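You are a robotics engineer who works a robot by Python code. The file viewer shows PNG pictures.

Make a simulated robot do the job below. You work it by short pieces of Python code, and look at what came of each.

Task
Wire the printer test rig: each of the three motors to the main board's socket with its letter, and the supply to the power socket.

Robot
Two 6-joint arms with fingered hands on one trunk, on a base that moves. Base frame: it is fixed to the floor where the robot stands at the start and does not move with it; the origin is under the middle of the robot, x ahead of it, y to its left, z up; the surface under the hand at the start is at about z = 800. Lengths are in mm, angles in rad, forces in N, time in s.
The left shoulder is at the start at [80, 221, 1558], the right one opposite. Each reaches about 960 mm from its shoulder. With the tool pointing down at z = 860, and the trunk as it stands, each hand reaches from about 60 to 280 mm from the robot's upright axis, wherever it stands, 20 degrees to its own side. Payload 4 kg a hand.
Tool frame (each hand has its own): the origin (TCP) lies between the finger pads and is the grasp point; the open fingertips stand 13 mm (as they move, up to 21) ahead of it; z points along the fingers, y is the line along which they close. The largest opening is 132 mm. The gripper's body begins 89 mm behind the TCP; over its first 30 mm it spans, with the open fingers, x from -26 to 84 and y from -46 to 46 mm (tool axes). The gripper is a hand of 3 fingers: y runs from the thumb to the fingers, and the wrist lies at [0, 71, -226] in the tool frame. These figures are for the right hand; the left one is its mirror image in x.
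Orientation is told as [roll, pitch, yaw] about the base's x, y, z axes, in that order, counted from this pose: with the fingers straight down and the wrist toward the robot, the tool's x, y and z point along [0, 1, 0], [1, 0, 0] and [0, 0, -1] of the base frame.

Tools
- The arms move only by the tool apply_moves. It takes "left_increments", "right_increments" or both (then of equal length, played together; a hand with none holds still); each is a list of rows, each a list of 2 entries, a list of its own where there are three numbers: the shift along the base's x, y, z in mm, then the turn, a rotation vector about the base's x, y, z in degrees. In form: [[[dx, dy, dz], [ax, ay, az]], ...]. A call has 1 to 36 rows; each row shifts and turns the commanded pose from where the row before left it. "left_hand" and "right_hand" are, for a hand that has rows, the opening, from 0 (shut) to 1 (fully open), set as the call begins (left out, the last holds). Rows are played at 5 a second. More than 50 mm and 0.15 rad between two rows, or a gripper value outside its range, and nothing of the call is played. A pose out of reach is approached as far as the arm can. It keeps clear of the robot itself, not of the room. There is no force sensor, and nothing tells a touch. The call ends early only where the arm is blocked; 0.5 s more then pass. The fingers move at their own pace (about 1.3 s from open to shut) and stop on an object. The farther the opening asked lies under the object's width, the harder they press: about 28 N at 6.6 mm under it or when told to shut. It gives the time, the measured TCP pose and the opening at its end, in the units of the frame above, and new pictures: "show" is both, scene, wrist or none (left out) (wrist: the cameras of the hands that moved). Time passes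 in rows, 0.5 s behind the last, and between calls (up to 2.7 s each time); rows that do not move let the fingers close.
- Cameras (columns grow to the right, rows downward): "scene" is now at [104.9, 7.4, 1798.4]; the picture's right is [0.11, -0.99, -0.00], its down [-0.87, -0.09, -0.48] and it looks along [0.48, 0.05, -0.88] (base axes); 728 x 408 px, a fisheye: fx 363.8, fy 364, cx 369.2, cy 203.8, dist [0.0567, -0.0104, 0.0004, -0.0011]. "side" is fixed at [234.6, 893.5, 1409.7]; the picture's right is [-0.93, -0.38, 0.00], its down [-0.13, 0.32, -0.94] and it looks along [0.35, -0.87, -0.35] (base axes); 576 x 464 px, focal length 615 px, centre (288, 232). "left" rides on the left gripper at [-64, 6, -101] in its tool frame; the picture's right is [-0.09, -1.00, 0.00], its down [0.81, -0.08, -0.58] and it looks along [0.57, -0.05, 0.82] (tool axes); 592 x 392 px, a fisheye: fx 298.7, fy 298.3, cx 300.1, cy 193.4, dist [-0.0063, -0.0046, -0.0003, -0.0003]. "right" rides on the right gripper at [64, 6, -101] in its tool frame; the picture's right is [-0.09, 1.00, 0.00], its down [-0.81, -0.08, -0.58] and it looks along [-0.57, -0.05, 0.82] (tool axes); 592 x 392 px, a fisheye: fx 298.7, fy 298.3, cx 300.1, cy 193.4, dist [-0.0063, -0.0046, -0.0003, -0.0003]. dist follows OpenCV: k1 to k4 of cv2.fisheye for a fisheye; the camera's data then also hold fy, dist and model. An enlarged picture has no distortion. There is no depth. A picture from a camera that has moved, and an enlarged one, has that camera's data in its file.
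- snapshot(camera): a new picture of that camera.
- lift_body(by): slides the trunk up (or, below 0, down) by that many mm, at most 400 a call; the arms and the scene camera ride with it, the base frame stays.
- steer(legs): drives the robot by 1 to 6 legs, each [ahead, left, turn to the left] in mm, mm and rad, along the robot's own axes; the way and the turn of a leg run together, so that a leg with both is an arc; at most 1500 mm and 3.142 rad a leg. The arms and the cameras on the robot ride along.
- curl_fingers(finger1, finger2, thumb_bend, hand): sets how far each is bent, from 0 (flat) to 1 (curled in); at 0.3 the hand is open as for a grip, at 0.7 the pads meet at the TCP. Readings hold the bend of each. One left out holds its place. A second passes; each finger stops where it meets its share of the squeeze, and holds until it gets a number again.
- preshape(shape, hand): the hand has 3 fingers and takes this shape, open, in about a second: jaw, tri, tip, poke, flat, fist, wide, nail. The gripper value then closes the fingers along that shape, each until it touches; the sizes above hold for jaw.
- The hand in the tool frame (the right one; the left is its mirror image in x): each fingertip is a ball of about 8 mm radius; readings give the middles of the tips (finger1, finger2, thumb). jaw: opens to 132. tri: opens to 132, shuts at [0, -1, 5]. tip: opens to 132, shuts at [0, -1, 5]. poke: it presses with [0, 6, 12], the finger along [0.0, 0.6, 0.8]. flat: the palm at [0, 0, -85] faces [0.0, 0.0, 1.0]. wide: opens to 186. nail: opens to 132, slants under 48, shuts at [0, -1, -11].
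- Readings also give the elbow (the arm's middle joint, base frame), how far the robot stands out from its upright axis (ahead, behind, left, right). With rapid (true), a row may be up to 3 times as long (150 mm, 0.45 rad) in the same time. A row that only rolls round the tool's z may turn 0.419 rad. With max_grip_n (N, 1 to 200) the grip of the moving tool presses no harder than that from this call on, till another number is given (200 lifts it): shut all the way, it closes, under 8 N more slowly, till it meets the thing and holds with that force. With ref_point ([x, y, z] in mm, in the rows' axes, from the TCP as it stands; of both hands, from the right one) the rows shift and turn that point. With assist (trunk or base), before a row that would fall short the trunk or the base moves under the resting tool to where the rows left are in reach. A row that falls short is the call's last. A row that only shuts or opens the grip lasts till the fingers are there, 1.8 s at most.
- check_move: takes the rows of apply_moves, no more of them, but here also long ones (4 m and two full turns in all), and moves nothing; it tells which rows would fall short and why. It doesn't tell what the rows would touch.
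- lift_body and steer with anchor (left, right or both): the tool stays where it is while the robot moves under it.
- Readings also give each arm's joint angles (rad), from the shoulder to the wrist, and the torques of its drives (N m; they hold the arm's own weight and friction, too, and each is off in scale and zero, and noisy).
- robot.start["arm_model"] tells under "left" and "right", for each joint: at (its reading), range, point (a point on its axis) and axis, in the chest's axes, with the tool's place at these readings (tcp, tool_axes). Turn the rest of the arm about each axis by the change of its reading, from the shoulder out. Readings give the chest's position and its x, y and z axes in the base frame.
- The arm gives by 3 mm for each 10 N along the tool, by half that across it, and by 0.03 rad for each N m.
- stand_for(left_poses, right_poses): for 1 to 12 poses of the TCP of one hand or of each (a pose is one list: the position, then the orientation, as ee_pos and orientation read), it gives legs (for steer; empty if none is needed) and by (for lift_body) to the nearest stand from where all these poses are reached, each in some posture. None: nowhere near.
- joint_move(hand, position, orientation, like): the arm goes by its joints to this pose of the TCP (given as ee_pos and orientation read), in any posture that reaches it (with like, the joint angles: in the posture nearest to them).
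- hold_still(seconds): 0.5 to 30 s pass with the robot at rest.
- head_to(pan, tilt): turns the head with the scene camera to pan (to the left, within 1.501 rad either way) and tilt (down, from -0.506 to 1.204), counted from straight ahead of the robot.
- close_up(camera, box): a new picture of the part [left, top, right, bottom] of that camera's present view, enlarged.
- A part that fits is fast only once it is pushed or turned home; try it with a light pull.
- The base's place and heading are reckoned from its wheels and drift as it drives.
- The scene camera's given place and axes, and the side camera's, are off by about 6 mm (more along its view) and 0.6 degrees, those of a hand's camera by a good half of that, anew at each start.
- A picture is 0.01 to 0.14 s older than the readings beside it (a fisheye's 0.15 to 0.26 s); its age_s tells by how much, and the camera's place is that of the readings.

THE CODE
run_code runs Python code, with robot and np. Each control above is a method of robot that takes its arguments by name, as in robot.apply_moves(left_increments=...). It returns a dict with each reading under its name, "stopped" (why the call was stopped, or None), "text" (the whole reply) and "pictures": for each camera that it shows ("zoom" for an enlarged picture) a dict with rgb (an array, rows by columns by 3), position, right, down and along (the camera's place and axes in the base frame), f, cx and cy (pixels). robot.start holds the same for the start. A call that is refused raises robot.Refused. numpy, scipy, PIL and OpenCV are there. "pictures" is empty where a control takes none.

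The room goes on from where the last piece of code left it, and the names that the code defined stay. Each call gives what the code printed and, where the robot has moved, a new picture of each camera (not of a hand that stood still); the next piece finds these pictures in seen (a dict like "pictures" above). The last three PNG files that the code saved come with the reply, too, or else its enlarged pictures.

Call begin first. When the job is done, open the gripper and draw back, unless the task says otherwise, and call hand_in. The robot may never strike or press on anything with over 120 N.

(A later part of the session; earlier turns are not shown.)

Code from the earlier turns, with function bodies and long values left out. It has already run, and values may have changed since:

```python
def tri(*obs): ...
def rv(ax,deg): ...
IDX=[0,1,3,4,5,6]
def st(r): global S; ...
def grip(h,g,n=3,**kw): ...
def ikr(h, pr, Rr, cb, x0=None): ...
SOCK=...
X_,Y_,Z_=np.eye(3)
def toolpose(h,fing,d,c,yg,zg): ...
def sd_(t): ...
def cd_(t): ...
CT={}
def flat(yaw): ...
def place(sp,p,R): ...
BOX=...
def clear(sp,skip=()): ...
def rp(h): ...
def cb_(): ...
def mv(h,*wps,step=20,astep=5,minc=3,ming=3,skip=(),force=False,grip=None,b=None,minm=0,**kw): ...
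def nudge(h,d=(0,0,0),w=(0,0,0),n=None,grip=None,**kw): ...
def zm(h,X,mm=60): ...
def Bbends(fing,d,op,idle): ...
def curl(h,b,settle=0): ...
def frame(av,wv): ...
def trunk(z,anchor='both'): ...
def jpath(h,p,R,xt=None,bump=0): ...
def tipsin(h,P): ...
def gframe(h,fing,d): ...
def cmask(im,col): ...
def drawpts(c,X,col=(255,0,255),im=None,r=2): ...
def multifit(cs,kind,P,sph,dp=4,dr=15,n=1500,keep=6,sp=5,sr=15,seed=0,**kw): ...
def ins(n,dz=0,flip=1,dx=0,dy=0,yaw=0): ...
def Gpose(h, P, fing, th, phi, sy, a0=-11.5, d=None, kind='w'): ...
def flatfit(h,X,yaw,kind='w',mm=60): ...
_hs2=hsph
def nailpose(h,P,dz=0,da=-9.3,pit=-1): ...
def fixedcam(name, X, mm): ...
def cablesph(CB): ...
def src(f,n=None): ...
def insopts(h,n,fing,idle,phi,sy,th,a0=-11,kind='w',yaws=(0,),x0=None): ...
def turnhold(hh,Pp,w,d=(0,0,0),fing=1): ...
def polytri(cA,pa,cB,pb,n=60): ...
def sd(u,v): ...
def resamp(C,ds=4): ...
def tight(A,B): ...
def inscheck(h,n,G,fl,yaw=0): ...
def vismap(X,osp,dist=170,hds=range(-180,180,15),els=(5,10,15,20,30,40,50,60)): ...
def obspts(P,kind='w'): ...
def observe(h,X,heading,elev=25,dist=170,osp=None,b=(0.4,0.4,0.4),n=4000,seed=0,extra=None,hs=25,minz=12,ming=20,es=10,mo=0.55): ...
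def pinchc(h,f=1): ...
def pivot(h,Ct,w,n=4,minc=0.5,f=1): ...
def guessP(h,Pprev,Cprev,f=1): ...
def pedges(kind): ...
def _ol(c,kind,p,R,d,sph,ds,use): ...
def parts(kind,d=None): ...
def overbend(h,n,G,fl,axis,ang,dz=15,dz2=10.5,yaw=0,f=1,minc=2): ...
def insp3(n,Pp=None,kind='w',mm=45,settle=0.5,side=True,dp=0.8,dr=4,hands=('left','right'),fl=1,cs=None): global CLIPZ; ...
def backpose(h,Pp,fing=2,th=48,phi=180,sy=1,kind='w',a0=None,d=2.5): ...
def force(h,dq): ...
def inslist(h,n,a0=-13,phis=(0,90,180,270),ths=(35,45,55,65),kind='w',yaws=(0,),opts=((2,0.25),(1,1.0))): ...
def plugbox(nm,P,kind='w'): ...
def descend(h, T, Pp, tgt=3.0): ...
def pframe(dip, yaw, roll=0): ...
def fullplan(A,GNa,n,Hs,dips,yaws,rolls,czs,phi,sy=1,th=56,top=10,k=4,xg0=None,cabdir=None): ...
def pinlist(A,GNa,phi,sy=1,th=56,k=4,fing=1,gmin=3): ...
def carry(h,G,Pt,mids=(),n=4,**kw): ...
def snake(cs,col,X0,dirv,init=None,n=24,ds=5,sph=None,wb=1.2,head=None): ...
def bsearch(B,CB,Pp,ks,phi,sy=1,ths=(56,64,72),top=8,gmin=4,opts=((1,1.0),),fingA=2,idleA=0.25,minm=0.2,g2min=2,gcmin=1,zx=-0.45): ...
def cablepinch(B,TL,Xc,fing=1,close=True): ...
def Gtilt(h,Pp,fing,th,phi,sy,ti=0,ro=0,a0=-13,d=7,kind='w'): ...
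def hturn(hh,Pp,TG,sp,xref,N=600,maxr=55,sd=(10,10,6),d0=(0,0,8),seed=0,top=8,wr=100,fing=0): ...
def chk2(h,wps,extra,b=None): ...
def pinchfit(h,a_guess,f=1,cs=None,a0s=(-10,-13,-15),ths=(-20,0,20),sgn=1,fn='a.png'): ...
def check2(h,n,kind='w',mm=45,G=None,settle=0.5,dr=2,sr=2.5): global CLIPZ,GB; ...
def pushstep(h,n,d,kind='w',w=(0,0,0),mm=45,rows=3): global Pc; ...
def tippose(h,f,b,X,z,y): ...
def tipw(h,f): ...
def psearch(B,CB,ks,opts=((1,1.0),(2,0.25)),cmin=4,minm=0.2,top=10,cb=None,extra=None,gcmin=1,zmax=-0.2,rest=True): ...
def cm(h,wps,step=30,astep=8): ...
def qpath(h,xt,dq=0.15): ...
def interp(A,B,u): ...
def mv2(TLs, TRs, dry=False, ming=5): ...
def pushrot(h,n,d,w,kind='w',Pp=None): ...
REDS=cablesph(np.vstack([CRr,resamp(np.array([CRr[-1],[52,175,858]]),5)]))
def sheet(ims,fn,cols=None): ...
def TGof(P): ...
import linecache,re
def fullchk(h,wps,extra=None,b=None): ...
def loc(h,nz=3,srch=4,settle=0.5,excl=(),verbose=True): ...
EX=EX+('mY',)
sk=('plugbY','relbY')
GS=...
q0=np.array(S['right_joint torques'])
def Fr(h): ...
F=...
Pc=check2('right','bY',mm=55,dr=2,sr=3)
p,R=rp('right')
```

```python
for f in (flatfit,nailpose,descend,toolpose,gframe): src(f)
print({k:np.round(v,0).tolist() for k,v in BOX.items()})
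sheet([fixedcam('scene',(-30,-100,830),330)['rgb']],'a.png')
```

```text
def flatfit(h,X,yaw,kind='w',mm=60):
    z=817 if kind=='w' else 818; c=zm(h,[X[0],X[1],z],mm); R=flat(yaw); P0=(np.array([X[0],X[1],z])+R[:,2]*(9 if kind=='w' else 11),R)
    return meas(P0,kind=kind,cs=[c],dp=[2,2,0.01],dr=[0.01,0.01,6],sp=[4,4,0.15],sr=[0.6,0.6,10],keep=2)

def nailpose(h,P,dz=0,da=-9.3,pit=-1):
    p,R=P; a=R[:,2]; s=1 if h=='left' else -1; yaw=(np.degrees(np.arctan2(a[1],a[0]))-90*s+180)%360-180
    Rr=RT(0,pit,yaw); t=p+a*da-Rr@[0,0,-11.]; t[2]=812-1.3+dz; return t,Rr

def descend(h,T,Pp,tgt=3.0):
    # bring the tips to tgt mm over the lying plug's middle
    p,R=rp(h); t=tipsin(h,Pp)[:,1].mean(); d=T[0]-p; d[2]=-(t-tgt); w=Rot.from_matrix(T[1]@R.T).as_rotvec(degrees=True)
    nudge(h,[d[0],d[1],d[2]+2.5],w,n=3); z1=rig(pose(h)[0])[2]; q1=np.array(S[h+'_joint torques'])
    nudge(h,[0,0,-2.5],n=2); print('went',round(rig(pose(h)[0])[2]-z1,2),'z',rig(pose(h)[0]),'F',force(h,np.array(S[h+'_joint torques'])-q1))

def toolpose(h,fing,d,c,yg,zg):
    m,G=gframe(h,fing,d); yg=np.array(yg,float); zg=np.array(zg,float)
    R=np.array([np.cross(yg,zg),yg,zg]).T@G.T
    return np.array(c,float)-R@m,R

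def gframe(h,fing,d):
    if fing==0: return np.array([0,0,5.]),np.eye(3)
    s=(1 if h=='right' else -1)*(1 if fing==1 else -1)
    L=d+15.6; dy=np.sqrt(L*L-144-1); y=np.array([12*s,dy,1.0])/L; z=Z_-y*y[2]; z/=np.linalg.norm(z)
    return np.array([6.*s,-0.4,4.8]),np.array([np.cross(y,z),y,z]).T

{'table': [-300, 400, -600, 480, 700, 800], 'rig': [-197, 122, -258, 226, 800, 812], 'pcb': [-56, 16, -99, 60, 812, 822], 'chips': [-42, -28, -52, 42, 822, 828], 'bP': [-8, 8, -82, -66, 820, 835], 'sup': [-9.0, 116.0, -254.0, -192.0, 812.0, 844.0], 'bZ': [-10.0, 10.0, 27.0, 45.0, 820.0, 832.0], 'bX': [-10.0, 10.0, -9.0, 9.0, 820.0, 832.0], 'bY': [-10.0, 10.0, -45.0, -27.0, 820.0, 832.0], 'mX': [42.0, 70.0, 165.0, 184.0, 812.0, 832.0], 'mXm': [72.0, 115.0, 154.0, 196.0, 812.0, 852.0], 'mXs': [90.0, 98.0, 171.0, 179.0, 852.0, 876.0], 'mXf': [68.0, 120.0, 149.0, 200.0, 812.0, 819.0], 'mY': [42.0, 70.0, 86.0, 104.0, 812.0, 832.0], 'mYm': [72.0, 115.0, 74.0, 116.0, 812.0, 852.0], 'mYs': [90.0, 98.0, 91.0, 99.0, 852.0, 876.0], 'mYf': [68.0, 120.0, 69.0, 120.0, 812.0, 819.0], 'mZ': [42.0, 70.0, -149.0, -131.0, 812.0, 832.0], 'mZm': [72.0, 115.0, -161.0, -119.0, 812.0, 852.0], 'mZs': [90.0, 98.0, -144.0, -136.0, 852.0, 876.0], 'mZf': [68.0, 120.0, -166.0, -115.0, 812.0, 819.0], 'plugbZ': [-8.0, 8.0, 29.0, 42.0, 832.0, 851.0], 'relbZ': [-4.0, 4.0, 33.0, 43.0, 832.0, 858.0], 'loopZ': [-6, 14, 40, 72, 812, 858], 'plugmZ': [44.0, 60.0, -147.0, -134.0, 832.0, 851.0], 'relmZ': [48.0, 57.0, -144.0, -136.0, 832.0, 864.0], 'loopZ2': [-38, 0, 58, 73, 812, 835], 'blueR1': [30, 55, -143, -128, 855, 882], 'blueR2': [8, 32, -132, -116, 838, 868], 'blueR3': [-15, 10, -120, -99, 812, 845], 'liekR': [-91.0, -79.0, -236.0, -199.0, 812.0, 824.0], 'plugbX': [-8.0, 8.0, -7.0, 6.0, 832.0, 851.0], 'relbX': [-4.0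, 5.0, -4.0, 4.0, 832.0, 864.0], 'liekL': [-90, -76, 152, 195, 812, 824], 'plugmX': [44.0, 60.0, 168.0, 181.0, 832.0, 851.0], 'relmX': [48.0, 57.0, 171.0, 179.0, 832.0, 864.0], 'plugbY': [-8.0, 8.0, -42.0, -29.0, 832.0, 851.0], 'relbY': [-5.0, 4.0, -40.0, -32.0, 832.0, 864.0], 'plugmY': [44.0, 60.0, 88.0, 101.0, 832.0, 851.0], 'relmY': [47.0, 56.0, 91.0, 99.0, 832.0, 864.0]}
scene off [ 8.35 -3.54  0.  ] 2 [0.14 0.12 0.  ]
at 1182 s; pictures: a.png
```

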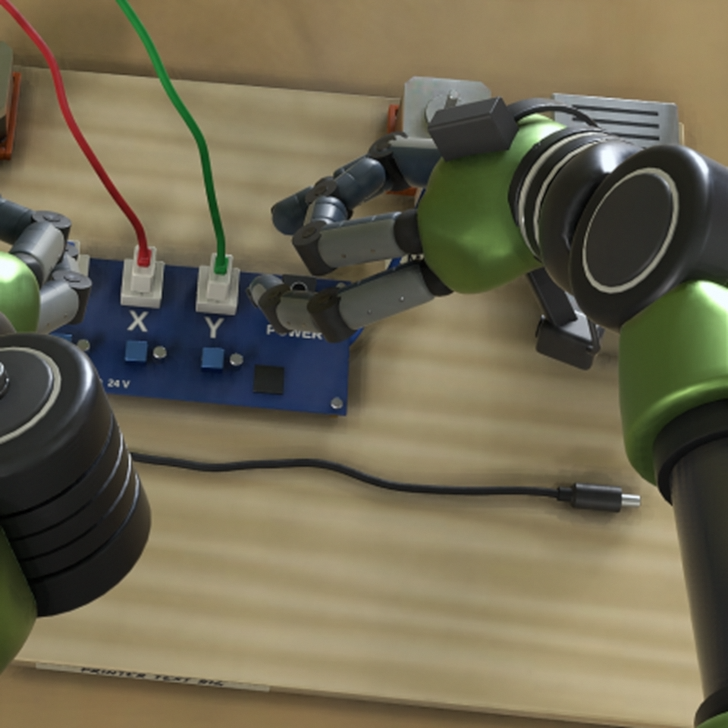

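```python
PK=(np.array([-85,-227,818.]),frame([0,-1,0],-Z_)); cb=cb_(); res=[]
def insk(n,dz,yaw,dx=0,dy=0): return SOCK[n]+[dx,dy,dz],frame(-Z_,[cd_(yaw),sd_(yaw),0])
for fing,idle in ((1,1.0),(2,0.25)):
  so=_hs2('right',Bbends(fing,12,3,idle)); sc_=_hs2('right',Bbends(fing,12,-2,idle))
  for sy in (1,-1):
    for th in (45,55,65):
      T=Gpose('right',(PK[0]+[0,0,2.5],PK[1]),fing,th,0,sy,a0=-13,d=9,kind='k')[:2]
      c=clear(place(so,*T),('liekR',)); q=place(so,*T); low=np.sort(q[:,2]-q[:,3])[:4]-812
      sols=[]
      for seed in ([0,0,1.3,0,-1,0],[0,0,1.3,0,-1,2],[0,0,1.3,0,-1,-2],[0,0,1.3,3,1,0]):
          x,m=ikr('right',*T,cb,np.array(seed,float))
          if not any(np.abs(x-s[0]).max()<0.05 for s in sols): sols.append((x,m))
      print(fing,sy,th,c,np.round(low,1),'cam z',round((T[0]+T[1]@CT['right'])[2]),[(np.round(x,2).tolist(),round(m,2)) for x,m in sols])
      line=[]
      for yaw in (-120,-90,-60,-30,0,30,60,90):
          Ti=Gpose('right',insk('sup',0,yaw),fing,th,0,sy,a0=-13,d=9,kind='k')[:2]; x,m=ikr('right',*Ti,cb,sols[0][0]); ci=clear(place(sc_,*Ti))
          if m>0.1: line.append((yaw,ci[0],round(m,2),np.round(x,1).tolist()))
      for l in line: print('     ',l)
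```

```text
1 1 45 (-2.4, 'rig') [-3.5 -2.4 -1.7 -0.6] cam z 867 [([-0.31, 0.43, 0.68, -0.16, -1.77, 1.07], np.float64(0.23)), ([-0.31, 0.43, 0.69, 2.86, 1.78, -2.07], np.float64(-0.42))]
      (-30, 4.0, np.float64(1.0), [-0.2, -0.1, 1.3, 1.5, 0.1, 0.9])
      (0, 4.0, np.float64(1.01), [0.2, -0.1, 1.3, 1.4, -0.7, 0.7])
      (30, 4.0, np.float64(0.64), [0.4, 0.1, 1.1, 1.3, -1.4, 0.5])
1 1 55 (-2.3, 'rig') [-3.8 -2.4 -2.1  0.1] cam z 885 [([-0.24, 0.34, 0.89, -0.06, -1.83, 0.93], np.float64(0.18)), ([-0.25, 0.33, 0.91, 2.86, 1.85, -2.21], np.float64(-0.76))]
      (-30, 4.0, np.float64(0.87), [-0.2, -0.1, 1.2, 0.6, 0.3, 1.8])
      (0, 4.0, np.float64(0.89), [0.2, -0.1, 1.2, 1.8, -0.7, 0.3])
      (30, 4.0, np.float64(0.59), [0.4, 0.1, 0.9, 1.4, -1.4, 0.2])
1 1 65 (-2.3, 'rig') [-3.9 -2.8 -1.8 -0.8] cam z 900 [([-0.16, 0.29, 1.01, 0.04, -1.86, 0.79], np.float64(0.14)), ([-0.17, 0.28, 1.06, 2.86, 1.9, -2.34], np.float64(-1.12))]
      (-30, 3.1, np.float64(0.67), [-0.3, -0.0, 1.0, 0.4, 0.6, 1.9])
      (0, 1.3, np.float64(0.71), [0.2, -0.1, 1.0, 2.1, -0.9, -0.1])
      (30, 1.4, np.float64(0.34), [0.4, 0.2, 0.6, 1.6, -1.5, -0.1])
1 -1 45 (-2.0, 'rig') [-2.  -1.1 -0.5 -0.1] cam z 927 [([-0.52, 0.3, 0.68, -1.32, -1.33, -1.77], np.float64(0.38)), ([-0.61, 0.74, 0.23, -1.44, -1.31, 3.0], np.float64(-4.87)), ([-0.52, 0.3, 0.69, 1.83, 1.33, 1.37], np.float64(0.39))]
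      (-60, 3.1, np.float64(0.27), [-0.3, 0.4, 0.8, -0.5, -1.7, 0.5])
      (-30, 3.1, np.float64(0.46), [-0.3, 0.2, 1.2, -0.7, -1.5, 0.0])
      (0, 3.1, np.float64(0.84), [-0.1, 0.0, 1.4, -0.7, -1.2, -0.5])
      (30, 3.1, np.float64(1.12), [0.1, -0.0, 1.4, -0.4, -0.8, -1.2])
      (60, 3.1, np.float64(0.76), [0.2, 0.1, 1.3, 0.2, -0.7, -2.2])
1 -1 55 (-2.3, 'rig') [-2.4 -0.9 -0.8  0.1] cam z 933 [([-0.46, 0.17, 0.98, -1.17, -1.24, -1.89], np.float64(0.68)), ([-0.56, 0.68, 0.24, -1.33, -1.19, 3.0], np.float64(-4.82)), ([-0.46, 0.17, 0.98, 1.97, 1.24, 1.25], np.float64(0.68))]
      (-60, 4.0, np.float64(0.33), [-0.4, 0.5, 0.7, -0.6, -1.7, 0.7])
      (-30, 4.0, np.float64(0.55), [-0.3, 0.1, 1.2, -0.8, -1.5, 0.2])
      (0, 4.0, np.float64(1.01), [-0.2, -0.1, 1.4, -0.8, -1.0, -0.3])
      (30, 4.0, np.float64(1.08), [0.1, -0.1, 1.4, -0.3, -0.6, -1.2])
      (60, 4.0, np.float64(0.52), [0.3, 0.1, 1.2, 0.6, -0.7, -2.5])
1 -1 65 (-2.3, 'rig') [-2.6 -1.4 -1.  -0.5] cam z 936 [([-0.39, 0.09, 1.17, -1.01, -1.14, -1.99], np.float64(0.87)), ([-0.42, 0.32, 0.89, -1.03, -1.14, 3.0], np.float64(-3.61)), ([-0.39, 0.09, 1.17, 2.13, 1.14, 1.15], np.float64(0.73))]
      (-30, 4.0, np.float64(0.62), [-0.4, 0.1, 1.1, -0.9, -1.4, 0.5])
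      (0, 4.0, np.float64(1.0), [-0.2, -0.1, 1.3, -1.0, -0.8, -0.0])
      (30, 4.0, np.float64(1.0), [0.2, -0.1, 1.3, -0.1, -0.3, -1.3])
      (60, 4.0, np.float64(0.21), [0.4, 0.1, 1.1, 1.0, -0.6, -2.8])
2 1 45 (-10.2, 'rig') [-35.1 -34.3 -33.2 -30.6] cam z 851 [([-0.42, 0.79, 0.23, -0.53, -1.77, 0.39], np.float64(-1.8)), ([-0.45, 0.73, 0.23, 2.56, 1.81, 3.0], np.float64(-1.47))]
      (-60, 3.1, np.float64(0.73), [-0.2, 0.1, 1.3, -0.3, -0.7, 2.3])
      (-30, 3.1, np.float64(1.11), [-0.1, -0.0, 1.4, 0.4, -0.8, 1.3])
      (0, 3.1, np.float64(0.85), [0.1, -0.0, 1.4, 0.7, -1.2, 0.5])
      (30, 3.1, np.float64(0.47), [0.3, 0.2, 1.2, 0.7, -1.5, -0.0])
      (60, 3.1, np.float64(0.27), [0.3, 0.4, 0.8, 0.5, -1.7, -0.5])
2 1 55 (-9.4, 'rig') [-27.2 -26.4 -25.7 -22.1] cam z 871 [([-0.37, 0.67, 0.23, -0.5, -1.8, 0.21], np.float64(-0.41)), ([-0.37, 0.61, 0.28, 2.63, 1.87, 3.0], np.float64(-0.85))]
      (-60, 4.0, np.float64(0.49), [-0.3, 0.1, 1.2, -0.6, -0.7, 2.5])
      (-30, 4.0, np.float64(1.08), [-0.1, -0.1, 1.4, 0.3, -0.6, 1.3])
      (0, 4.0, np.float64(1.03), [0.1, -0.1, 1.4, 0.8, -1.0, 0.3])
      (30, 4.0, np.float64(0.56), [0.3, 0.1, 1.2, 0.8, -1.4, -0.2])
      (60, 4.0, np.float64(0.33), [0.4, 0.4, 0.7, 0.6, -1.7, -0.7])
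2 1 65 (-8.4, 'rig') [-18.3 -17.8 -17.1 -13. ] cam z 890 [([-0.31, 0.42, 0.7, -0.47, -1.95, -0.04], np.float64(0.05)), ([-0.31, 0.42, 0.7, 2.67, 1.96, 3.0], np.float64(-0.27))]
      (-60, 1.5, np.float64(0.19), [-0.4, 0.1, 1.0, -1.0, -0.7, 2.8])
      (-30, 4.0, np.float64(1.0), [-0.2, -0.1, 1.3, 0.1, -0.3, 1.4])
      (0, 4.0, np.float64(1.01), [0.2, -0.1, 1.3, 1.0, -0.8, 0.0])
      (30, 4.0, np.float64(0.63), [0.4, 0.1, 1.1, 0.9, -1.4, -0.4])
2 -1 45 (-2.4, 'rig') [-3.5 -2.4 -1.7 -0.6] cam z 939 [([-0.39, 0.09, 1.16, -0.68, -0.95, 3.0], np.float64(-0.33)), ([-0.39, 0.1, 1.16, -0.68, -0.95, -3.0], np.float64(-0.41)), ([-0.39, 0.09, 1.17, 2.46, 0.95, -0.02], np.float64(0.4))]
      (-30, 1.3, np.float64(0.62), [-0.4, 0.1, 1.1, -1.3, -1.4, -0.5])
      (30, 1.3, np.float64(0.8), [0.2, -0.1, 1.3, 1.6, -0.1, 2.2])
      (60, 1.3, np.float64(0.76), [0.4, 0.1, 1.1, 1.5, -0.8, 2.1])
2 -1 55 (-2.3, 'rig') [-3.8 -2.4 -2.1  0.1] cam z 943 [([-0.3, 0.03, 1.3, -0.46, -0.9, 2.98], np.float64(0.02)), ([-0.31, 0.04, 1.3, -0.46, -0.9, -3.0], np.float64(-0.8)), ([-0.3, 0.03, 1.3, 2.68, 0.9, -0.16], np.float64(0.18))]
      (-30, -4.6, np.float64(0.58), [-0.4, 0.2, 0.9, -1.4, -1.4, -0.2])
      (0, -4.6, np.float64(0.89), [-0.2, -0.1, 1.2, -1.8, -0.8, -0.3])
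      (30, -4.6, np.float64(0.25), [0.2, -0.1, 1.2, 2.6, -0.3, 1.3])
      (60, -4.6, np.float64(0.55), [0.4, 0.2, 0.9, 1.7, -0.9, 1.9])
2 -1 65 (-2.3, 'rig') [-3.9 -2.8 -1.8 -0.8] cam z 942 [([-0.2, -0.01, 1.39, -0.21, -0.86, 2.81], np.float64(0.19)), ([-0.21, 0.01, 1.38, -0.21, -0.87, -3.0], np.float64(-1.23)), ([-0.2, -0.01, 1.39, 2.86, 0.86, -0.33], np.float64(-0.24))]
      (-30, -8.0, np.float64(0.31), [-0.5, 0.2, 0.6, -1.6, -1.5, 0.1])
      (60, -8.0, np.float64(0.16), [0.5, 0.3, 0.5, 2.0, -1.1, 1.6])
at 1182 s; pictures: none, as the robot has not moved
```

```python
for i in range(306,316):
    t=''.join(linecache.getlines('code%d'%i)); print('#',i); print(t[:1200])
src(bsearch); src(hturn); src(turnhold); src(trunk)
```

```text
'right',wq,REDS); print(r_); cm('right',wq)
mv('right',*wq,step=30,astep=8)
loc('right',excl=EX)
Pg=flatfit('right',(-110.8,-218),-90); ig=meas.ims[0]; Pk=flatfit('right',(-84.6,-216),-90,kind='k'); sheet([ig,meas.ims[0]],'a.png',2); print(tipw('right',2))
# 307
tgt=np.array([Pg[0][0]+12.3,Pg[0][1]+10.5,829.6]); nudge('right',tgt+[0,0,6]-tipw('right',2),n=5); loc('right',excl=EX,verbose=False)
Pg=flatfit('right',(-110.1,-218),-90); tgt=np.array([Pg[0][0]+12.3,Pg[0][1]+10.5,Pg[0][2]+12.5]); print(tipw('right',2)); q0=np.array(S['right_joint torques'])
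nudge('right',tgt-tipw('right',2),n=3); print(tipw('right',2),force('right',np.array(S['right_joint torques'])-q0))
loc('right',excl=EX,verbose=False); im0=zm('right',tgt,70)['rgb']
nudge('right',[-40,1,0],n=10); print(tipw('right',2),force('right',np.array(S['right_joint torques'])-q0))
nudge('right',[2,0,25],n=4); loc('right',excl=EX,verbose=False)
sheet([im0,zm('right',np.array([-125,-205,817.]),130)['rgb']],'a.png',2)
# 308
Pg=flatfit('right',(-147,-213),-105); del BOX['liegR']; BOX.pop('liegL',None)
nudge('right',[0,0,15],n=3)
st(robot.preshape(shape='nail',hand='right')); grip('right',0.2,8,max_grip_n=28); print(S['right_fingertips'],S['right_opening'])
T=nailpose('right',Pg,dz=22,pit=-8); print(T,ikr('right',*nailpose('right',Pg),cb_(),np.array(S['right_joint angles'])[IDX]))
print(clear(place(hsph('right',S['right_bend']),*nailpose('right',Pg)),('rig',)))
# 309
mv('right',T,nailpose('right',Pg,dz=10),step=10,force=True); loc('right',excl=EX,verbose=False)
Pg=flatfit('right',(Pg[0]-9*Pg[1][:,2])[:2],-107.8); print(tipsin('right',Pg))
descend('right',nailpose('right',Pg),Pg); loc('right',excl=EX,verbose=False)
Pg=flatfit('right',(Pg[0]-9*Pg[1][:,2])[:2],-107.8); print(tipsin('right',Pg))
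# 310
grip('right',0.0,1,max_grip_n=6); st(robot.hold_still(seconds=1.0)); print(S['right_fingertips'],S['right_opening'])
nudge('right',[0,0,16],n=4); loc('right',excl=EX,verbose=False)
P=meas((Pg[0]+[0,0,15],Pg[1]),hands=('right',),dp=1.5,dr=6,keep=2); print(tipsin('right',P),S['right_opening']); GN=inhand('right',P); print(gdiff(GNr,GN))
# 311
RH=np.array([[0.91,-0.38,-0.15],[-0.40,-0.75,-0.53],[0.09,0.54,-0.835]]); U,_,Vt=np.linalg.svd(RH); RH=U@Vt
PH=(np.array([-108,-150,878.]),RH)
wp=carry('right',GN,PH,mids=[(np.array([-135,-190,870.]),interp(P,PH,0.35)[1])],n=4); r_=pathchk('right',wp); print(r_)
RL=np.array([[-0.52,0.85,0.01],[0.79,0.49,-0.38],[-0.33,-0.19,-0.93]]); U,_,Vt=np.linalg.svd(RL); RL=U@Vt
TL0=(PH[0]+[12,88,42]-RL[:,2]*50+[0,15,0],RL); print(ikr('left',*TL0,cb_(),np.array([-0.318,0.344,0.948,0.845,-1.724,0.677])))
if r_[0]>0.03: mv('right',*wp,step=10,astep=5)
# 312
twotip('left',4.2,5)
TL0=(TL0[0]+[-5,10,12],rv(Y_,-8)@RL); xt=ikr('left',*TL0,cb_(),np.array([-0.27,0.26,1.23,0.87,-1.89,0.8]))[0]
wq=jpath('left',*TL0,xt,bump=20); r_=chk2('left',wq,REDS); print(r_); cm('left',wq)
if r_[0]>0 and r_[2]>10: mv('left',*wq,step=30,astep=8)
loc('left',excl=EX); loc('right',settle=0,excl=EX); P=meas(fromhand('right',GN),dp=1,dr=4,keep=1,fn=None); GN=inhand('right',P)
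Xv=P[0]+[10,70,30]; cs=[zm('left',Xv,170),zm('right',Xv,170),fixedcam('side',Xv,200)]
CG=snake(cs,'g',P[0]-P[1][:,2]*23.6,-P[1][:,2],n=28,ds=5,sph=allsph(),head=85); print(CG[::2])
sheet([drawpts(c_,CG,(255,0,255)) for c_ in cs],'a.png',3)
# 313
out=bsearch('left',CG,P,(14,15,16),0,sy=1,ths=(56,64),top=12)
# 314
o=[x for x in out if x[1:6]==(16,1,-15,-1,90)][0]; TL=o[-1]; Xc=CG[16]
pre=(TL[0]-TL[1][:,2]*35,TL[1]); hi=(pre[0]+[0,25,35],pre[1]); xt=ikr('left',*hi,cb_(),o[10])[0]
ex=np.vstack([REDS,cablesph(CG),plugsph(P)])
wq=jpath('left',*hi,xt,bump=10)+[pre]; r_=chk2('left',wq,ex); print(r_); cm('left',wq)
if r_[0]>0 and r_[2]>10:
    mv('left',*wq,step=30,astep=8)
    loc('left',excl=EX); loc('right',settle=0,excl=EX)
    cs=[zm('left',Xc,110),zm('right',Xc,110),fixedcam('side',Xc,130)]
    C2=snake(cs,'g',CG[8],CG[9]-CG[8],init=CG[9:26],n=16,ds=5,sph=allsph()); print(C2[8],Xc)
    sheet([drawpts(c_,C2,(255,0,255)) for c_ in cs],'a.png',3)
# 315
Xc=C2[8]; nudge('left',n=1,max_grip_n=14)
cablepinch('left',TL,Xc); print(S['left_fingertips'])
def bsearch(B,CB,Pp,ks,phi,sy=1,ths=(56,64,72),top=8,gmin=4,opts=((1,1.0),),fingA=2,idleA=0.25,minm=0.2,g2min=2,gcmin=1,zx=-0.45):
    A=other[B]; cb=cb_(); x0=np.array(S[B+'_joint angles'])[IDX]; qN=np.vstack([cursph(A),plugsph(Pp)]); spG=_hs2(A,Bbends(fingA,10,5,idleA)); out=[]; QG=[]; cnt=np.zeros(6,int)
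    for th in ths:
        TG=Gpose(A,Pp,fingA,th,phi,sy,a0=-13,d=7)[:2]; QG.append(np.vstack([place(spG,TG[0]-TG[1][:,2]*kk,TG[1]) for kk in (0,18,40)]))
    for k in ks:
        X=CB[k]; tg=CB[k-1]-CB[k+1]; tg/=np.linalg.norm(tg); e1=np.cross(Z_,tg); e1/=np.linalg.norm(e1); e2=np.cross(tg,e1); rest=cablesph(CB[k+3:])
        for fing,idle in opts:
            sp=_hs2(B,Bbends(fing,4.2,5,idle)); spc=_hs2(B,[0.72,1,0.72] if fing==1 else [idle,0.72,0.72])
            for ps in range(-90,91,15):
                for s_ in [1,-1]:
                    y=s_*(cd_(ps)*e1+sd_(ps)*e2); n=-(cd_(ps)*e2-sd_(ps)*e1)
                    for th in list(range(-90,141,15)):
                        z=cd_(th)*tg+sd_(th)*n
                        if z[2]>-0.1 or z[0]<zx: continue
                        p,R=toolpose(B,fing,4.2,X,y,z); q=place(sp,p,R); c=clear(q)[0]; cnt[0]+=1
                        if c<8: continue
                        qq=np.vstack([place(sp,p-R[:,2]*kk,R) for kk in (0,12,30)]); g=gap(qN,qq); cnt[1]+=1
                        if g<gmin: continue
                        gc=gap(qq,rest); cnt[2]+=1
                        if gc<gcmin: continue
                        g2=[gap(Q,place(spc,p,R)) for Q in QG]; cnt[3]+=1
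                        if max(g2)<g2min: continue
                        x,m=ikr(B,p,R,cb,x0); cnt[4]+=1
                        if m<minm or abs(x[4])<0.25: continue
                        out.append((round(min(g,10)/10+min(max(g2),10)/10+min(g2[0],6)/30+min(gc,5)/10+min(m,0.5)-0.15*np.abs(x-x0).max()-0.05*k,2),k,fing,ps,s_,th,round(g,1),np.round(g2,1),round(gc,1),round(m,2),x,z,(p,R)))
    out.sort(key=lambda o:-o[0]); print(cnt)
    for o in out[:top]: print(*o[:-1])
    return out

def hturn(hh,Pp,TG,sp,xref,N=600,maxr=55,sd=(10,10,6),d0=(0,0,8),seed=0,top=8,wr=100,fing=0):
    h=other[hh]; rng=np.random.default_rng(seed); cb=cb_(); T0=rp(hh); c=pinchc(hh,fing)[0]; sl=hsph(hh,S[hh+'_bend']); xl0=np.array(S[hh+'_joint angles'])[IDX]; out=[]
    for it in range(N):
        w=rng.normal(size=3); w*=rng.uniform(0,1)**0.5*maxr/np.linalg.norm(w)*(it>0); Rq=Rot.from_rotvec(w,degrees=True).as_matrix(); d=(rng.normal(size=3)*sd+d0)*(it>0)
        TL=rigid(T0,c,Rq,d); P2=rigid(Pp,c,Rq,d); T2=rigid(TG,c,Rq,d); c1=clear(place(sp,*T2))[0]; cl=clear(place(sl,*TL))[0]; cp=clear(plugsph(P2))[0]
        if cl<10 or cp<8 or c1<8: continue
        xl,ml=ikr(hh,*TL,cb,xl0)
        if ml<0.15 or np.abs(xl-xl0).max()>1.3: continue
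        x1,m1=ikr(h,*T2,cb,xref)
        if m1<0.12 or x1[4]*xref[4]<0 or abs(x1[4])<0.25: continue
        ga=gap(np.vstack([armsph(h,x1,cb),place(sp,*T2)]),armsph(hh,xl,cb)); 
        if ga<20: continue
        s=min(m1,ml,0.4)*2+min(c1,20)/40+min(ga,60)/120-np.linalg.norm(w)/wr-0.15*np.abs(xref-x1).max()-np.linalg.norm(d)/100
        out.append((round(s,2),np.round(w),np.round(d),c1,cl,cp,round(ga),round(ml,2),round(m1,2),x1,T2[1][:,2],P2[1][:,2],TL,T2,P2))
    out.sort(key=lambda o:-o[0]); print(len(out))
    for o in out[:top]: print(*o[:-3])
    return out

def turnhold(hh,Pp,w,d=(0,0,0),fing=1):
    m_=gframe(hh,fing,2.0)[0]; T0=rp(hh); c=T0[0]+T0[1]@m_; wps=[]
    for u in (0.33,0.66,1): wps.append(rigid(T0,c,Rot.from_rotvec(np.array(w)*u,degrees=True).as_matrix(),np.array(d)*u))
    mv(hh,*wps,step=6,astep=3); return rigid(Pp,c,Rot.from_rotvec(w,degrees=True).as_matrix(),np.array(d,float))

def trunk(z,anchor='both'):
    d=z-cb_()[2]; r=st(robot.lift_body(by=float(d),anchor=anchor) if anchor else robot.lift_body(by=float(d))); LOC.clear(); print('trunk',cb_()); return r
at 1182 s; pictures: none, as the robot has not moved
```

```python
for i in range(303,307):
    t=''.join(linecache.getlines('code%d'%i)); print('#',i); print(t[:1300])
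src(cmask); src(multifit); print(cb_(), np.round(np.array(S['left_joint angles'])[IDX],2),np.round(np.array(S['right_joint angles'])[IDX],2),rp('left')[0],rp('right')[0])
```

```text
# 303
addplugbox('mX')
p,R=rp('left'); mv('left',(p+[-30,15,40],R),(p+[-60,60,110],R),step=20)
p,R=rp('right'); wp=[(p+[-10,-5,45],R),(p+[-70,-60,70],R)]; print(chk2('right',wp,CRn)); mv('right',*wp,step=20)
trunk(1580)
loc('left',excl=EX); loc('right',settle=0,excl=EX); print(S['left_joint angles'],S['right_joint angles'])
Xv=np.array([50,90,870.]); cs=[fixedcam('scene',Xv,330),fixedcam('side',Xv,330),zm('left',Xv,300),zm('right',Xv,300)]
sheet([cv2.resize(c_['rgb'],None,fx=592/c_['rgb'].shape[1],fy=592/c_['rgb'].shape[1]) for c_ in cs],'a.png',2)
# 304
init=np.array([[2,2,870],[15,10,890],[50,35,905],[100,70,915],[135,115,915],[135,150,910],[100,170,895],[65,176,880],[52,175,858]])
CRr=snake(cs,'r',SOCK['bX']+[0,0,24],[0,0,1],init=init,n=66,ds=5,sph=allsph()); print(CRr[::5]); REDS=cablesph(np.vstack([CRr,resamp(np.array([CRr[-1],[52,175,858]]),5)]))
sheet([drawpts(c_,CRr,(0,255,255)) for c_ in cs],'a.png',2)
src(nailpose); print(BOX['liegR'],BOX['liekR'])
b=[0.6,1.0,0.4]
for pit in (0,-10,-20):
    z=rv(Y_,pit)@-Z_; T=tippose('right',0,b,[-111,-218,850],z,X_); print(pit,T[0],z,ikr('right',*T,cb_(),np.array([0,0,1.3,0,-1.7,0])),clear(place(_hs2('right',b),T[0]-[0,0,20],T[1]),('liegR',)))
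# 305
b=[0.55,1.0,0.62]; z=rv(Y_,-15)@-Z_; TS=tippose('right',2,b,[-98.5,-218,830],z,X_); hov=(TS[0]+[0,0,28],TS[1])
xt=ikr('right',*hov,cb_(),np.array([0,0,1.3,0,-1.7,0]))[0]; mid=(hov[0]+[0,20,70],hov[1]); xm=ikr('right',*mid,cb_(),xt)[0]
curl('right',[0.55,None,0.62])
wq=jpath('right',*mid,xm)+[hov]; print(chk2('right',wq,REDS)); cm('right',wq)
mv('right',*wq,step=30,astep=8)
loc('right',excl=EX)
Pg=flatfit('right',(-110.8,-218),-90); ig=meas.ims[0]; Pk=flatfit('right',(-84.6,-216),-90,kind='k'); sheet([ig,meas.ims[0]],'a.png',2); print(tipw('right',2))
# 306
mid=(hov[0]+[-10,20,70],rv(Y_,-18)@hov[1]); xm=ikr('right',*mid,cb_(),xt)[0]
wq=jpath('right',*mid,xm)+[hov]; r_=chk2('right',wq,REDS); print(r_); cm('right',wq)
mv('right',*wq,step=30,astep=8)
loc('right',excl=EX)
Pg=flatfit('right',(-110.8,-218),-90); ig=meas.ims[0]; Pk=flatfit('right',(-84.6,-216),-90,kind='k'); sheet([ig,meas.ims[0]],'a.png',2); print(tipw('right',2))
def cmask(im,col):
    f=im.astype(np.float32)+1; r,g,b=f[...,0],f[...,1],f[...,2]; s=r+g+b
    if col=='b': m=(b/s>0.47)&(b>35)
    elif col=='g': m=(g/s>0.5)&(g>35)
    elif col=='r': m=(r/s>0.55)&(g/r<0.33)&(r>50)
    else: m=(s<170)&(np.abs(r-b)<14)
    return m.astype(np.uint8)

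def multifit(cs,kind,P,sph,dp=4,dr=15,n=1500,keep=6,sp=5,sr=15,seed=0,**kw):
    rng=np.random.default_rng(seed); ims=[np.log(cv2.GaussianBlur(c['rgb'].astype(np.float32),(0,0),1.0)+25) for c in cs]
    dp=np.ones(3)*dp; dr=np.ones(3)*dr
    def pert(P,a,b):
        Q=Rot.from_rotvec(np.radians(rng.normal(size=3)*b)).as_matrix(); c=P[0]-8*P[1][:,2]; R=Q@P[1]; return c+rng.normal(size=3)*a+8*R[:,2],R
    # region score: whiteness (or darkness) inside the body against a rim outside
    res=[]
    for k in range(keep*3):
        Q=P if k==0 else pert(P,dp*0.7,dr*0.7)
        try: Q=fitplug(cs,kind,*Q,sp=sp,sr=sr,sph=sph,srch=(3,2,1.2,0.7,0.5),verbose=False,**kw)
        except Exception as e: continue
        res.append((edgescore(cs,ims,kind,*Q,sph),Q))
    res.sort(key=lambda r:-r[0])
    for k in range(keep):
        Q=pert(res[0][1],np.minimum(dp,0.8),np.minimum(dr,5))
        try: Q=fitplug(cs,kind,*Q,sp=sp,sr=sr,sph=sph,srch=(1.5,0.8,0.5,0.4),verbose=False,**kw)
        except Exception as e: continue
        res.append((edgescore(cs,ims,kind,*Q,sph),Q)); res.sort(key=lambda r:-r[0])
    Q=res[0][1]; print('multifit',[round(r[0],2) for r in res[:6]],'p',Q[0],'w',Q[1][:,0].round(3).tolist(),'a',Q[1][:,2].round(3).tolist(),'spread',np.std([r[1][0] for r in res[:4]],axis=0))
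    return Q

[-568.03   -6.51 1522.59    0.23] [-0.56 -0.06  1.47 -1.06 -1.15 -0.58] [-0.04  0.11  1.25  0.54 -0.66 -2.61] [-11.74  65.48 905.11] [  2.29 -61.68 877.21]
at 1182 s; pictures: none, as the robot has not moved
```

```python
p,R=rp('left'); wl=[(p+[-35,5,25],R),(p+[-80,70,60],R)]; fullchk('left',wl,np.vstack([GS,REDS]))
mv('left',*wl,step=20)
p,R=rp('right'); wr=[(p+[-5,-12,35],R),(p+[-50,-50,75],R)]; fullchk('right',wr,np.vstack([GS,REDS]))
mv('right',*wr,step=15)
trunk(1580)
loc('left',excl=EX); loc('right',settle=0,excl=EX)
Xv=np.array([60,20,920.]); cs=[fixedcam('side',Xv,280),fixedcam('scene',Xv,260),zm('left',Xv,300),zm('right',Xv,300)]
init=np.array([[2,-36,880],[12,-35,905],[35,-28,935],[70,-10,965],[100,20,985],[112,45,990],[95,70,955],[70,85,915],[54,93,880],[52,95,860]],float)
CG=snake(cs,'g',(0,-36,856),(0,0,1),init,n=70); GS=cablesph(CG)
print(np.round(CG[::5]).tolist())
sheet([drawpts(c,CG,(255,0,255)) for c in cs],'a.png',2)
```

```text
full left margin 0.66 sh -0.35 clear (35.7, 'loopZ') gap arms 83.0 gap extra 44.4 [-0.47 -0.35  1.9  -0.99 -1.15 -0.76]
mv left margin 0.662 clear (35.7, 'loopZ') gap 83.0 err [-1.9   0.87 -0.22] 0.2
full right margin 0.4 sh -0.06 clear (12.0, 'blueR1') gap arms 180.2 gap extra 30.1 [ 0.09 -0.06  1.66  0.52 -0.94 -2.6 ]
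mv right margin 0.399 clear (12.0, 'blueR1') gap 180.2 err [ 1.07 -1.95  1.1 ] 0.1
trunk [-568.87   -7.73 1578.39    0.23]
loc left [-92.39 135.59 965.27] off [1.83 0.84 0.04] n 18
loc right [ -46.94 -113.    952.09] off [0.48 0.61 0.41] n 16
side off [2.06 2.82 0.  ] 11 [0.52 0.35 0.  ]
scene off [ 9.13 -3.13  0.  ] 8 [0.87 0.34 0.  ]
snake cost 950.5 visible 280
[[0.0, -36.0, 856.0], [2.0, -33.0, 877.0], [5.0, -29.0, 897.0], [13.0, -23.0, 918.0], [24.0, -16.0, 937.0], [22.0, -18.0, 933.0], [33.0, -3.0, 951.0], [51.0, 13.0, 969.0], [68.0, 45.0, 970.0], [73.0, 81.0, 946.0], [72.0, 85.0, 930.0], [73.0, 83.0, 938.0], [68.0, 89.0, 917.0], [58.0, 93.0, 897.0], [50.0, 95.0, 875.0]]
at 1189 s; pictures: scene, right, left, side, a.png
```

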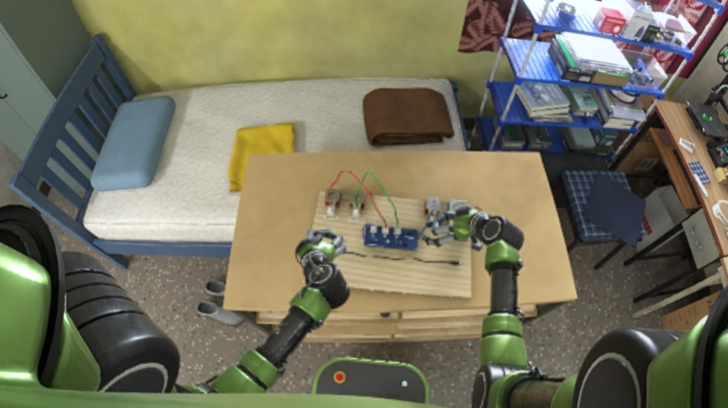

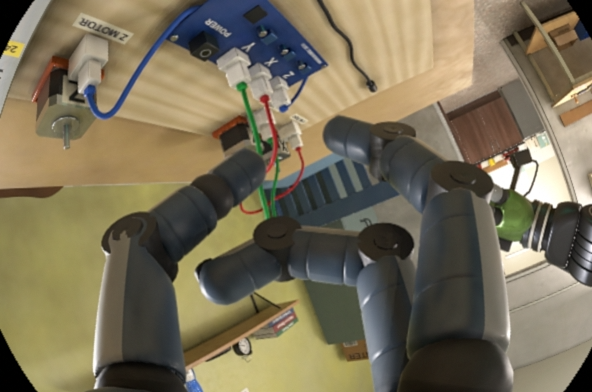

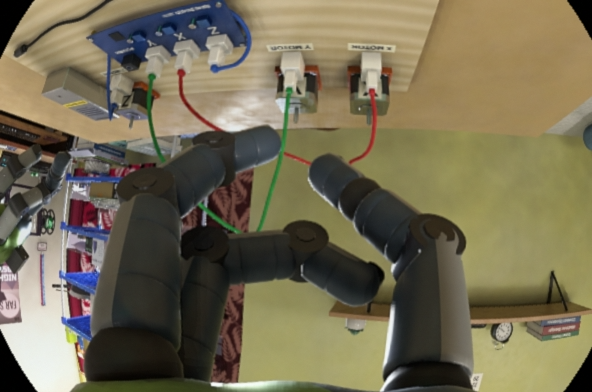

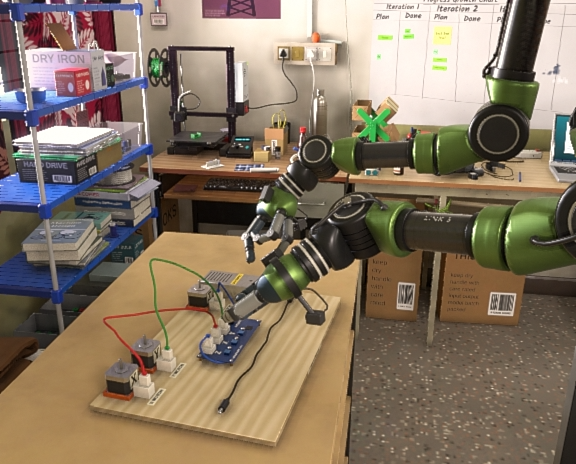

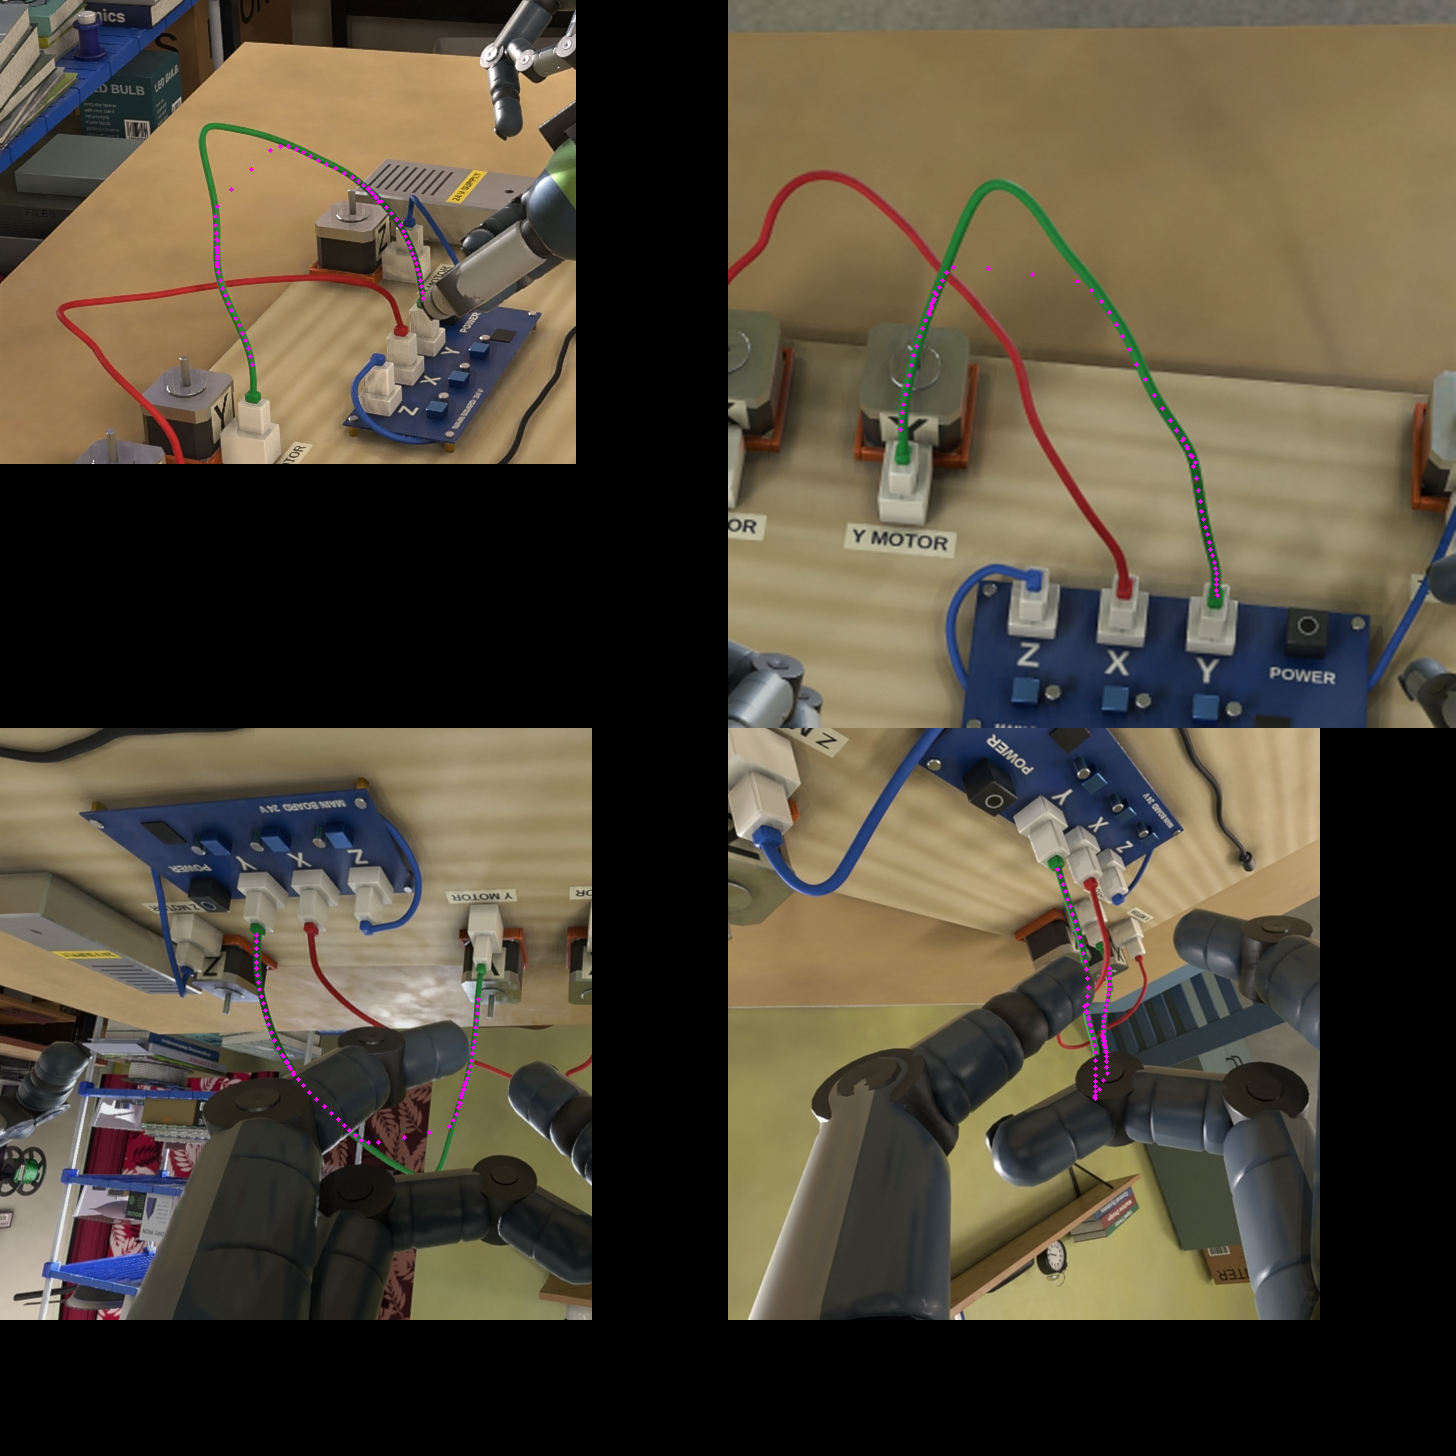

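```python
ap,e=tri((cs[0],(210,126)),(cs[1],(270,184))); print(ap,e)
CG=resamp(np.array([[0,-36,856],[2,-33,877],[5,-29,897],[13,-23,918],[33,-3,951],[51,13,969],(np.array([51,13,969])+ap)/2+[0,0,3],ap,(ap+[73,81,946])/2+[3,3,3],[73,81,946],[68,89,917],[58,93,897],[51,95,875],[52,95,856]],float),5)
GS=cablesph(CG); RG=np.vstack([GS,REDS])
PK=(np.array([-85,-227,818.]),flat(-90)); T=nailpose('right',PK,dz=30,da=-11,pit=-8); print(T)
xt,m=ikr('right',*T,cb_(),np.array([0,0,1.3,0,-1.7,0])); print(xt,m, ikr('right',*nailpose('right',PK,da=-11),cb_(),xt))
mid=(T[0]+[-10,20,70],rv(Y_,-14)@T[1]); xm=ikr('right',*mid,cb_(),xt)[0]
wq=jpath('right',*mid,xm)+[T]; fullchk('right',wq,RG); cm('right',wq)
```

```text
[  84.46   59.89 1001.52] [0.79 0.79]
(array([ -83.47, -216.  ,  840.7 ]), array([[ 0.  ,  0.99,  0.14],
       [ 1.  ,  0.  ,  0.  ],
       [ 0.  ,  0.14, -0.99]]))
[-0.02  0.28  0.93  0.01 -1.77  0.03] 0.23669946001186948 (array([-0.02,  0.59,  0.28,  0.02, -1.55,  0.02]), np.float64(-0.02377662715303891))
full right margin 0.18 sh -0.05 clear (5.9, 'liekR') gap arms 198.5 gap extra 94.1 [-0.02  0.28  0.93  0.01 -1.77  0.03]
31 every row is in reach
right fingertips at the last pose, as now bent (base frame): [[699.0, -188.0, 839.0], [651.0, -218.0, 882.0], [660.0, -205.0, 835.0]]
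at 1189 s; pictures: scene, side
```

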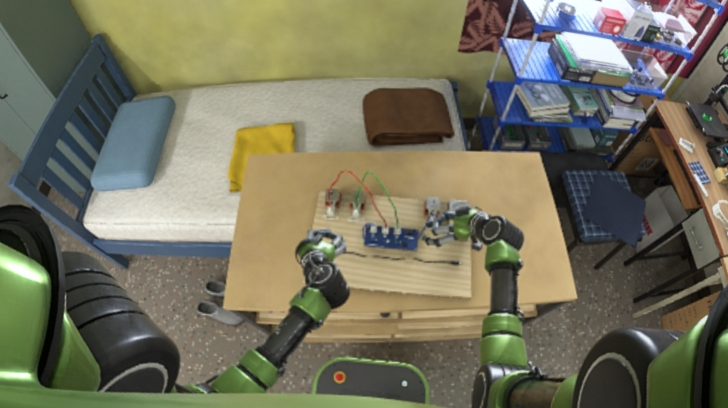

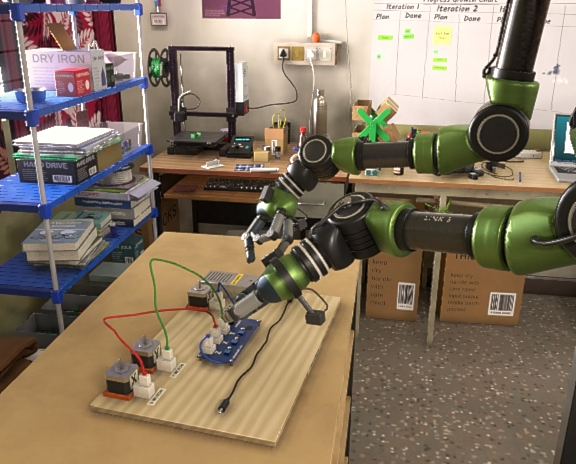

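```python
for dzc in (0,-10,-20,-30,-40):
    c=cb_().copy(); c[2]+=dzc
    print(dzc,[ (np.round(x[[2,4]],2).tolist(),round(m,2)) for x,m in [ikr('right',*nailpose('right',PK,dz=dz,da=-11,pit=pit),c,xt) for dz,pit in ((0,-1),(10,-1),(16,-1),(25,-8))]])
```

```text
0 [([0.28, -1.55], np.float64(-0.02)), ([0.51, -1.68], np.float64(0.21)), ([0.58, -1.72], np.float64(0.28)), ([0.9, -1.75], np.float64(0.26))]
-10 [([0.51, -1.68], np.float64(0.21)), ([0.62, -1.75], np.float64(0.26)), ([0.68, -1.78], np.float64(0.22)), ([0.95, -1.79], np.float64(0.22))]
-20 [([0.62, -1.75], np.float64(0.26)), ([0.71, -1.8], np.float64(0.2)), ([0.76, -1.83], np.float64(0.17)), ([1.01, -1.83], np.float64(0.18))]
-30 [([0.71, -1.8], np.float64(0.2)), ([0.79, -1.85], np.float64(0.15)), ([0.83, -1.88], np.float64(0.13)), ([1.06, -1.87], np.float64(0.14))]
-40 [([0.79, -1.85], np.float64(0.15)), ([0.86, -1.9], np.float64(0.11)), ([0.89, -1.92], np.float64(0.08)), ([1.11, -1.9], np.float64(0.1))]
at 1189 s; pictures: none, as the robot has not moved
```

```python
trunk(1563)
st(robot.preshape(shape='nail',hand='right')); grip('right',0.2,8,max_grip_n=28); print(S['right_fingertips'],S['right_opening'],S['right_bend'])
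T=nailpose('right',PK,dz=25,da=-11,pit=-8); xt,m=ikr('right',*T,cb_(),np.array([0,0,1.3,0,-1.7,0]))
mid=(T[0]+[-10,20,70],rv(Y_,-16)@T[1]); xm=ikr('right',*mid,cb_(),xt)[0]
wq=jpath('right',*mid,xm)+[T]; r_=fullchk('right',wq,RG); cm('right',wq)
if r_[0]>0.05 and r_[1]>-0.33:
    mv('right',*wq,step=30,astep=8,skip=('liekR',))
    loc('right',excl=EX)
    PK=flatfit('right',(-84.6,-216),-90,kind='k'); print(tipsin('right',PK))
```

```text
trunk [-568.62   -6.35 1564.99    0.23]
[[11.2, 20.7, -11.4], [-11.6, 21.1, -10.6], [0.6, -22.5, -12.7]] 27.0 [0.68, 0.68, 0.48]
full right margin 0.17 sh -0.07 clear (17.6, 'liekR') gap arms 194.6 gap extra 111.3 [-0.02  0.27  0.97  0.01 -1.8   0.02]
29 every row is in reach
right fingertips at the last pose, as now bent (base frame): [[696.0, -190.0, 851.0], [698.0, -214.0, 850.0], [655.0, -207.0, 845.0]]
mv right margin 0.173 clear (23.0, 'rig') gap 194.6 err [ 1.02 -2.74  0.19] 0.2
loc right [ -80.75 -217.69  835.68] off [0. 0. 0.] n 0
multifit [np.float32(0.89), np.float32(0.88), np.float32(0.88), np.float32(0.88), np.float32(0.88), np.float32(0.88)] p [ -82.79 -225.48  816.58] w [1.0, -0.001, -0.0] a [-0.001, -1.0, 0.011] spread [0.11 0.33 0.55]
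[[ 20.83  33.58 -19.49]
 [ 21.45  32.55   4.5 ]
 [-22.06  28.55  -7.35]]
at 1201 s; pictures: scene, right, side, a.png
```

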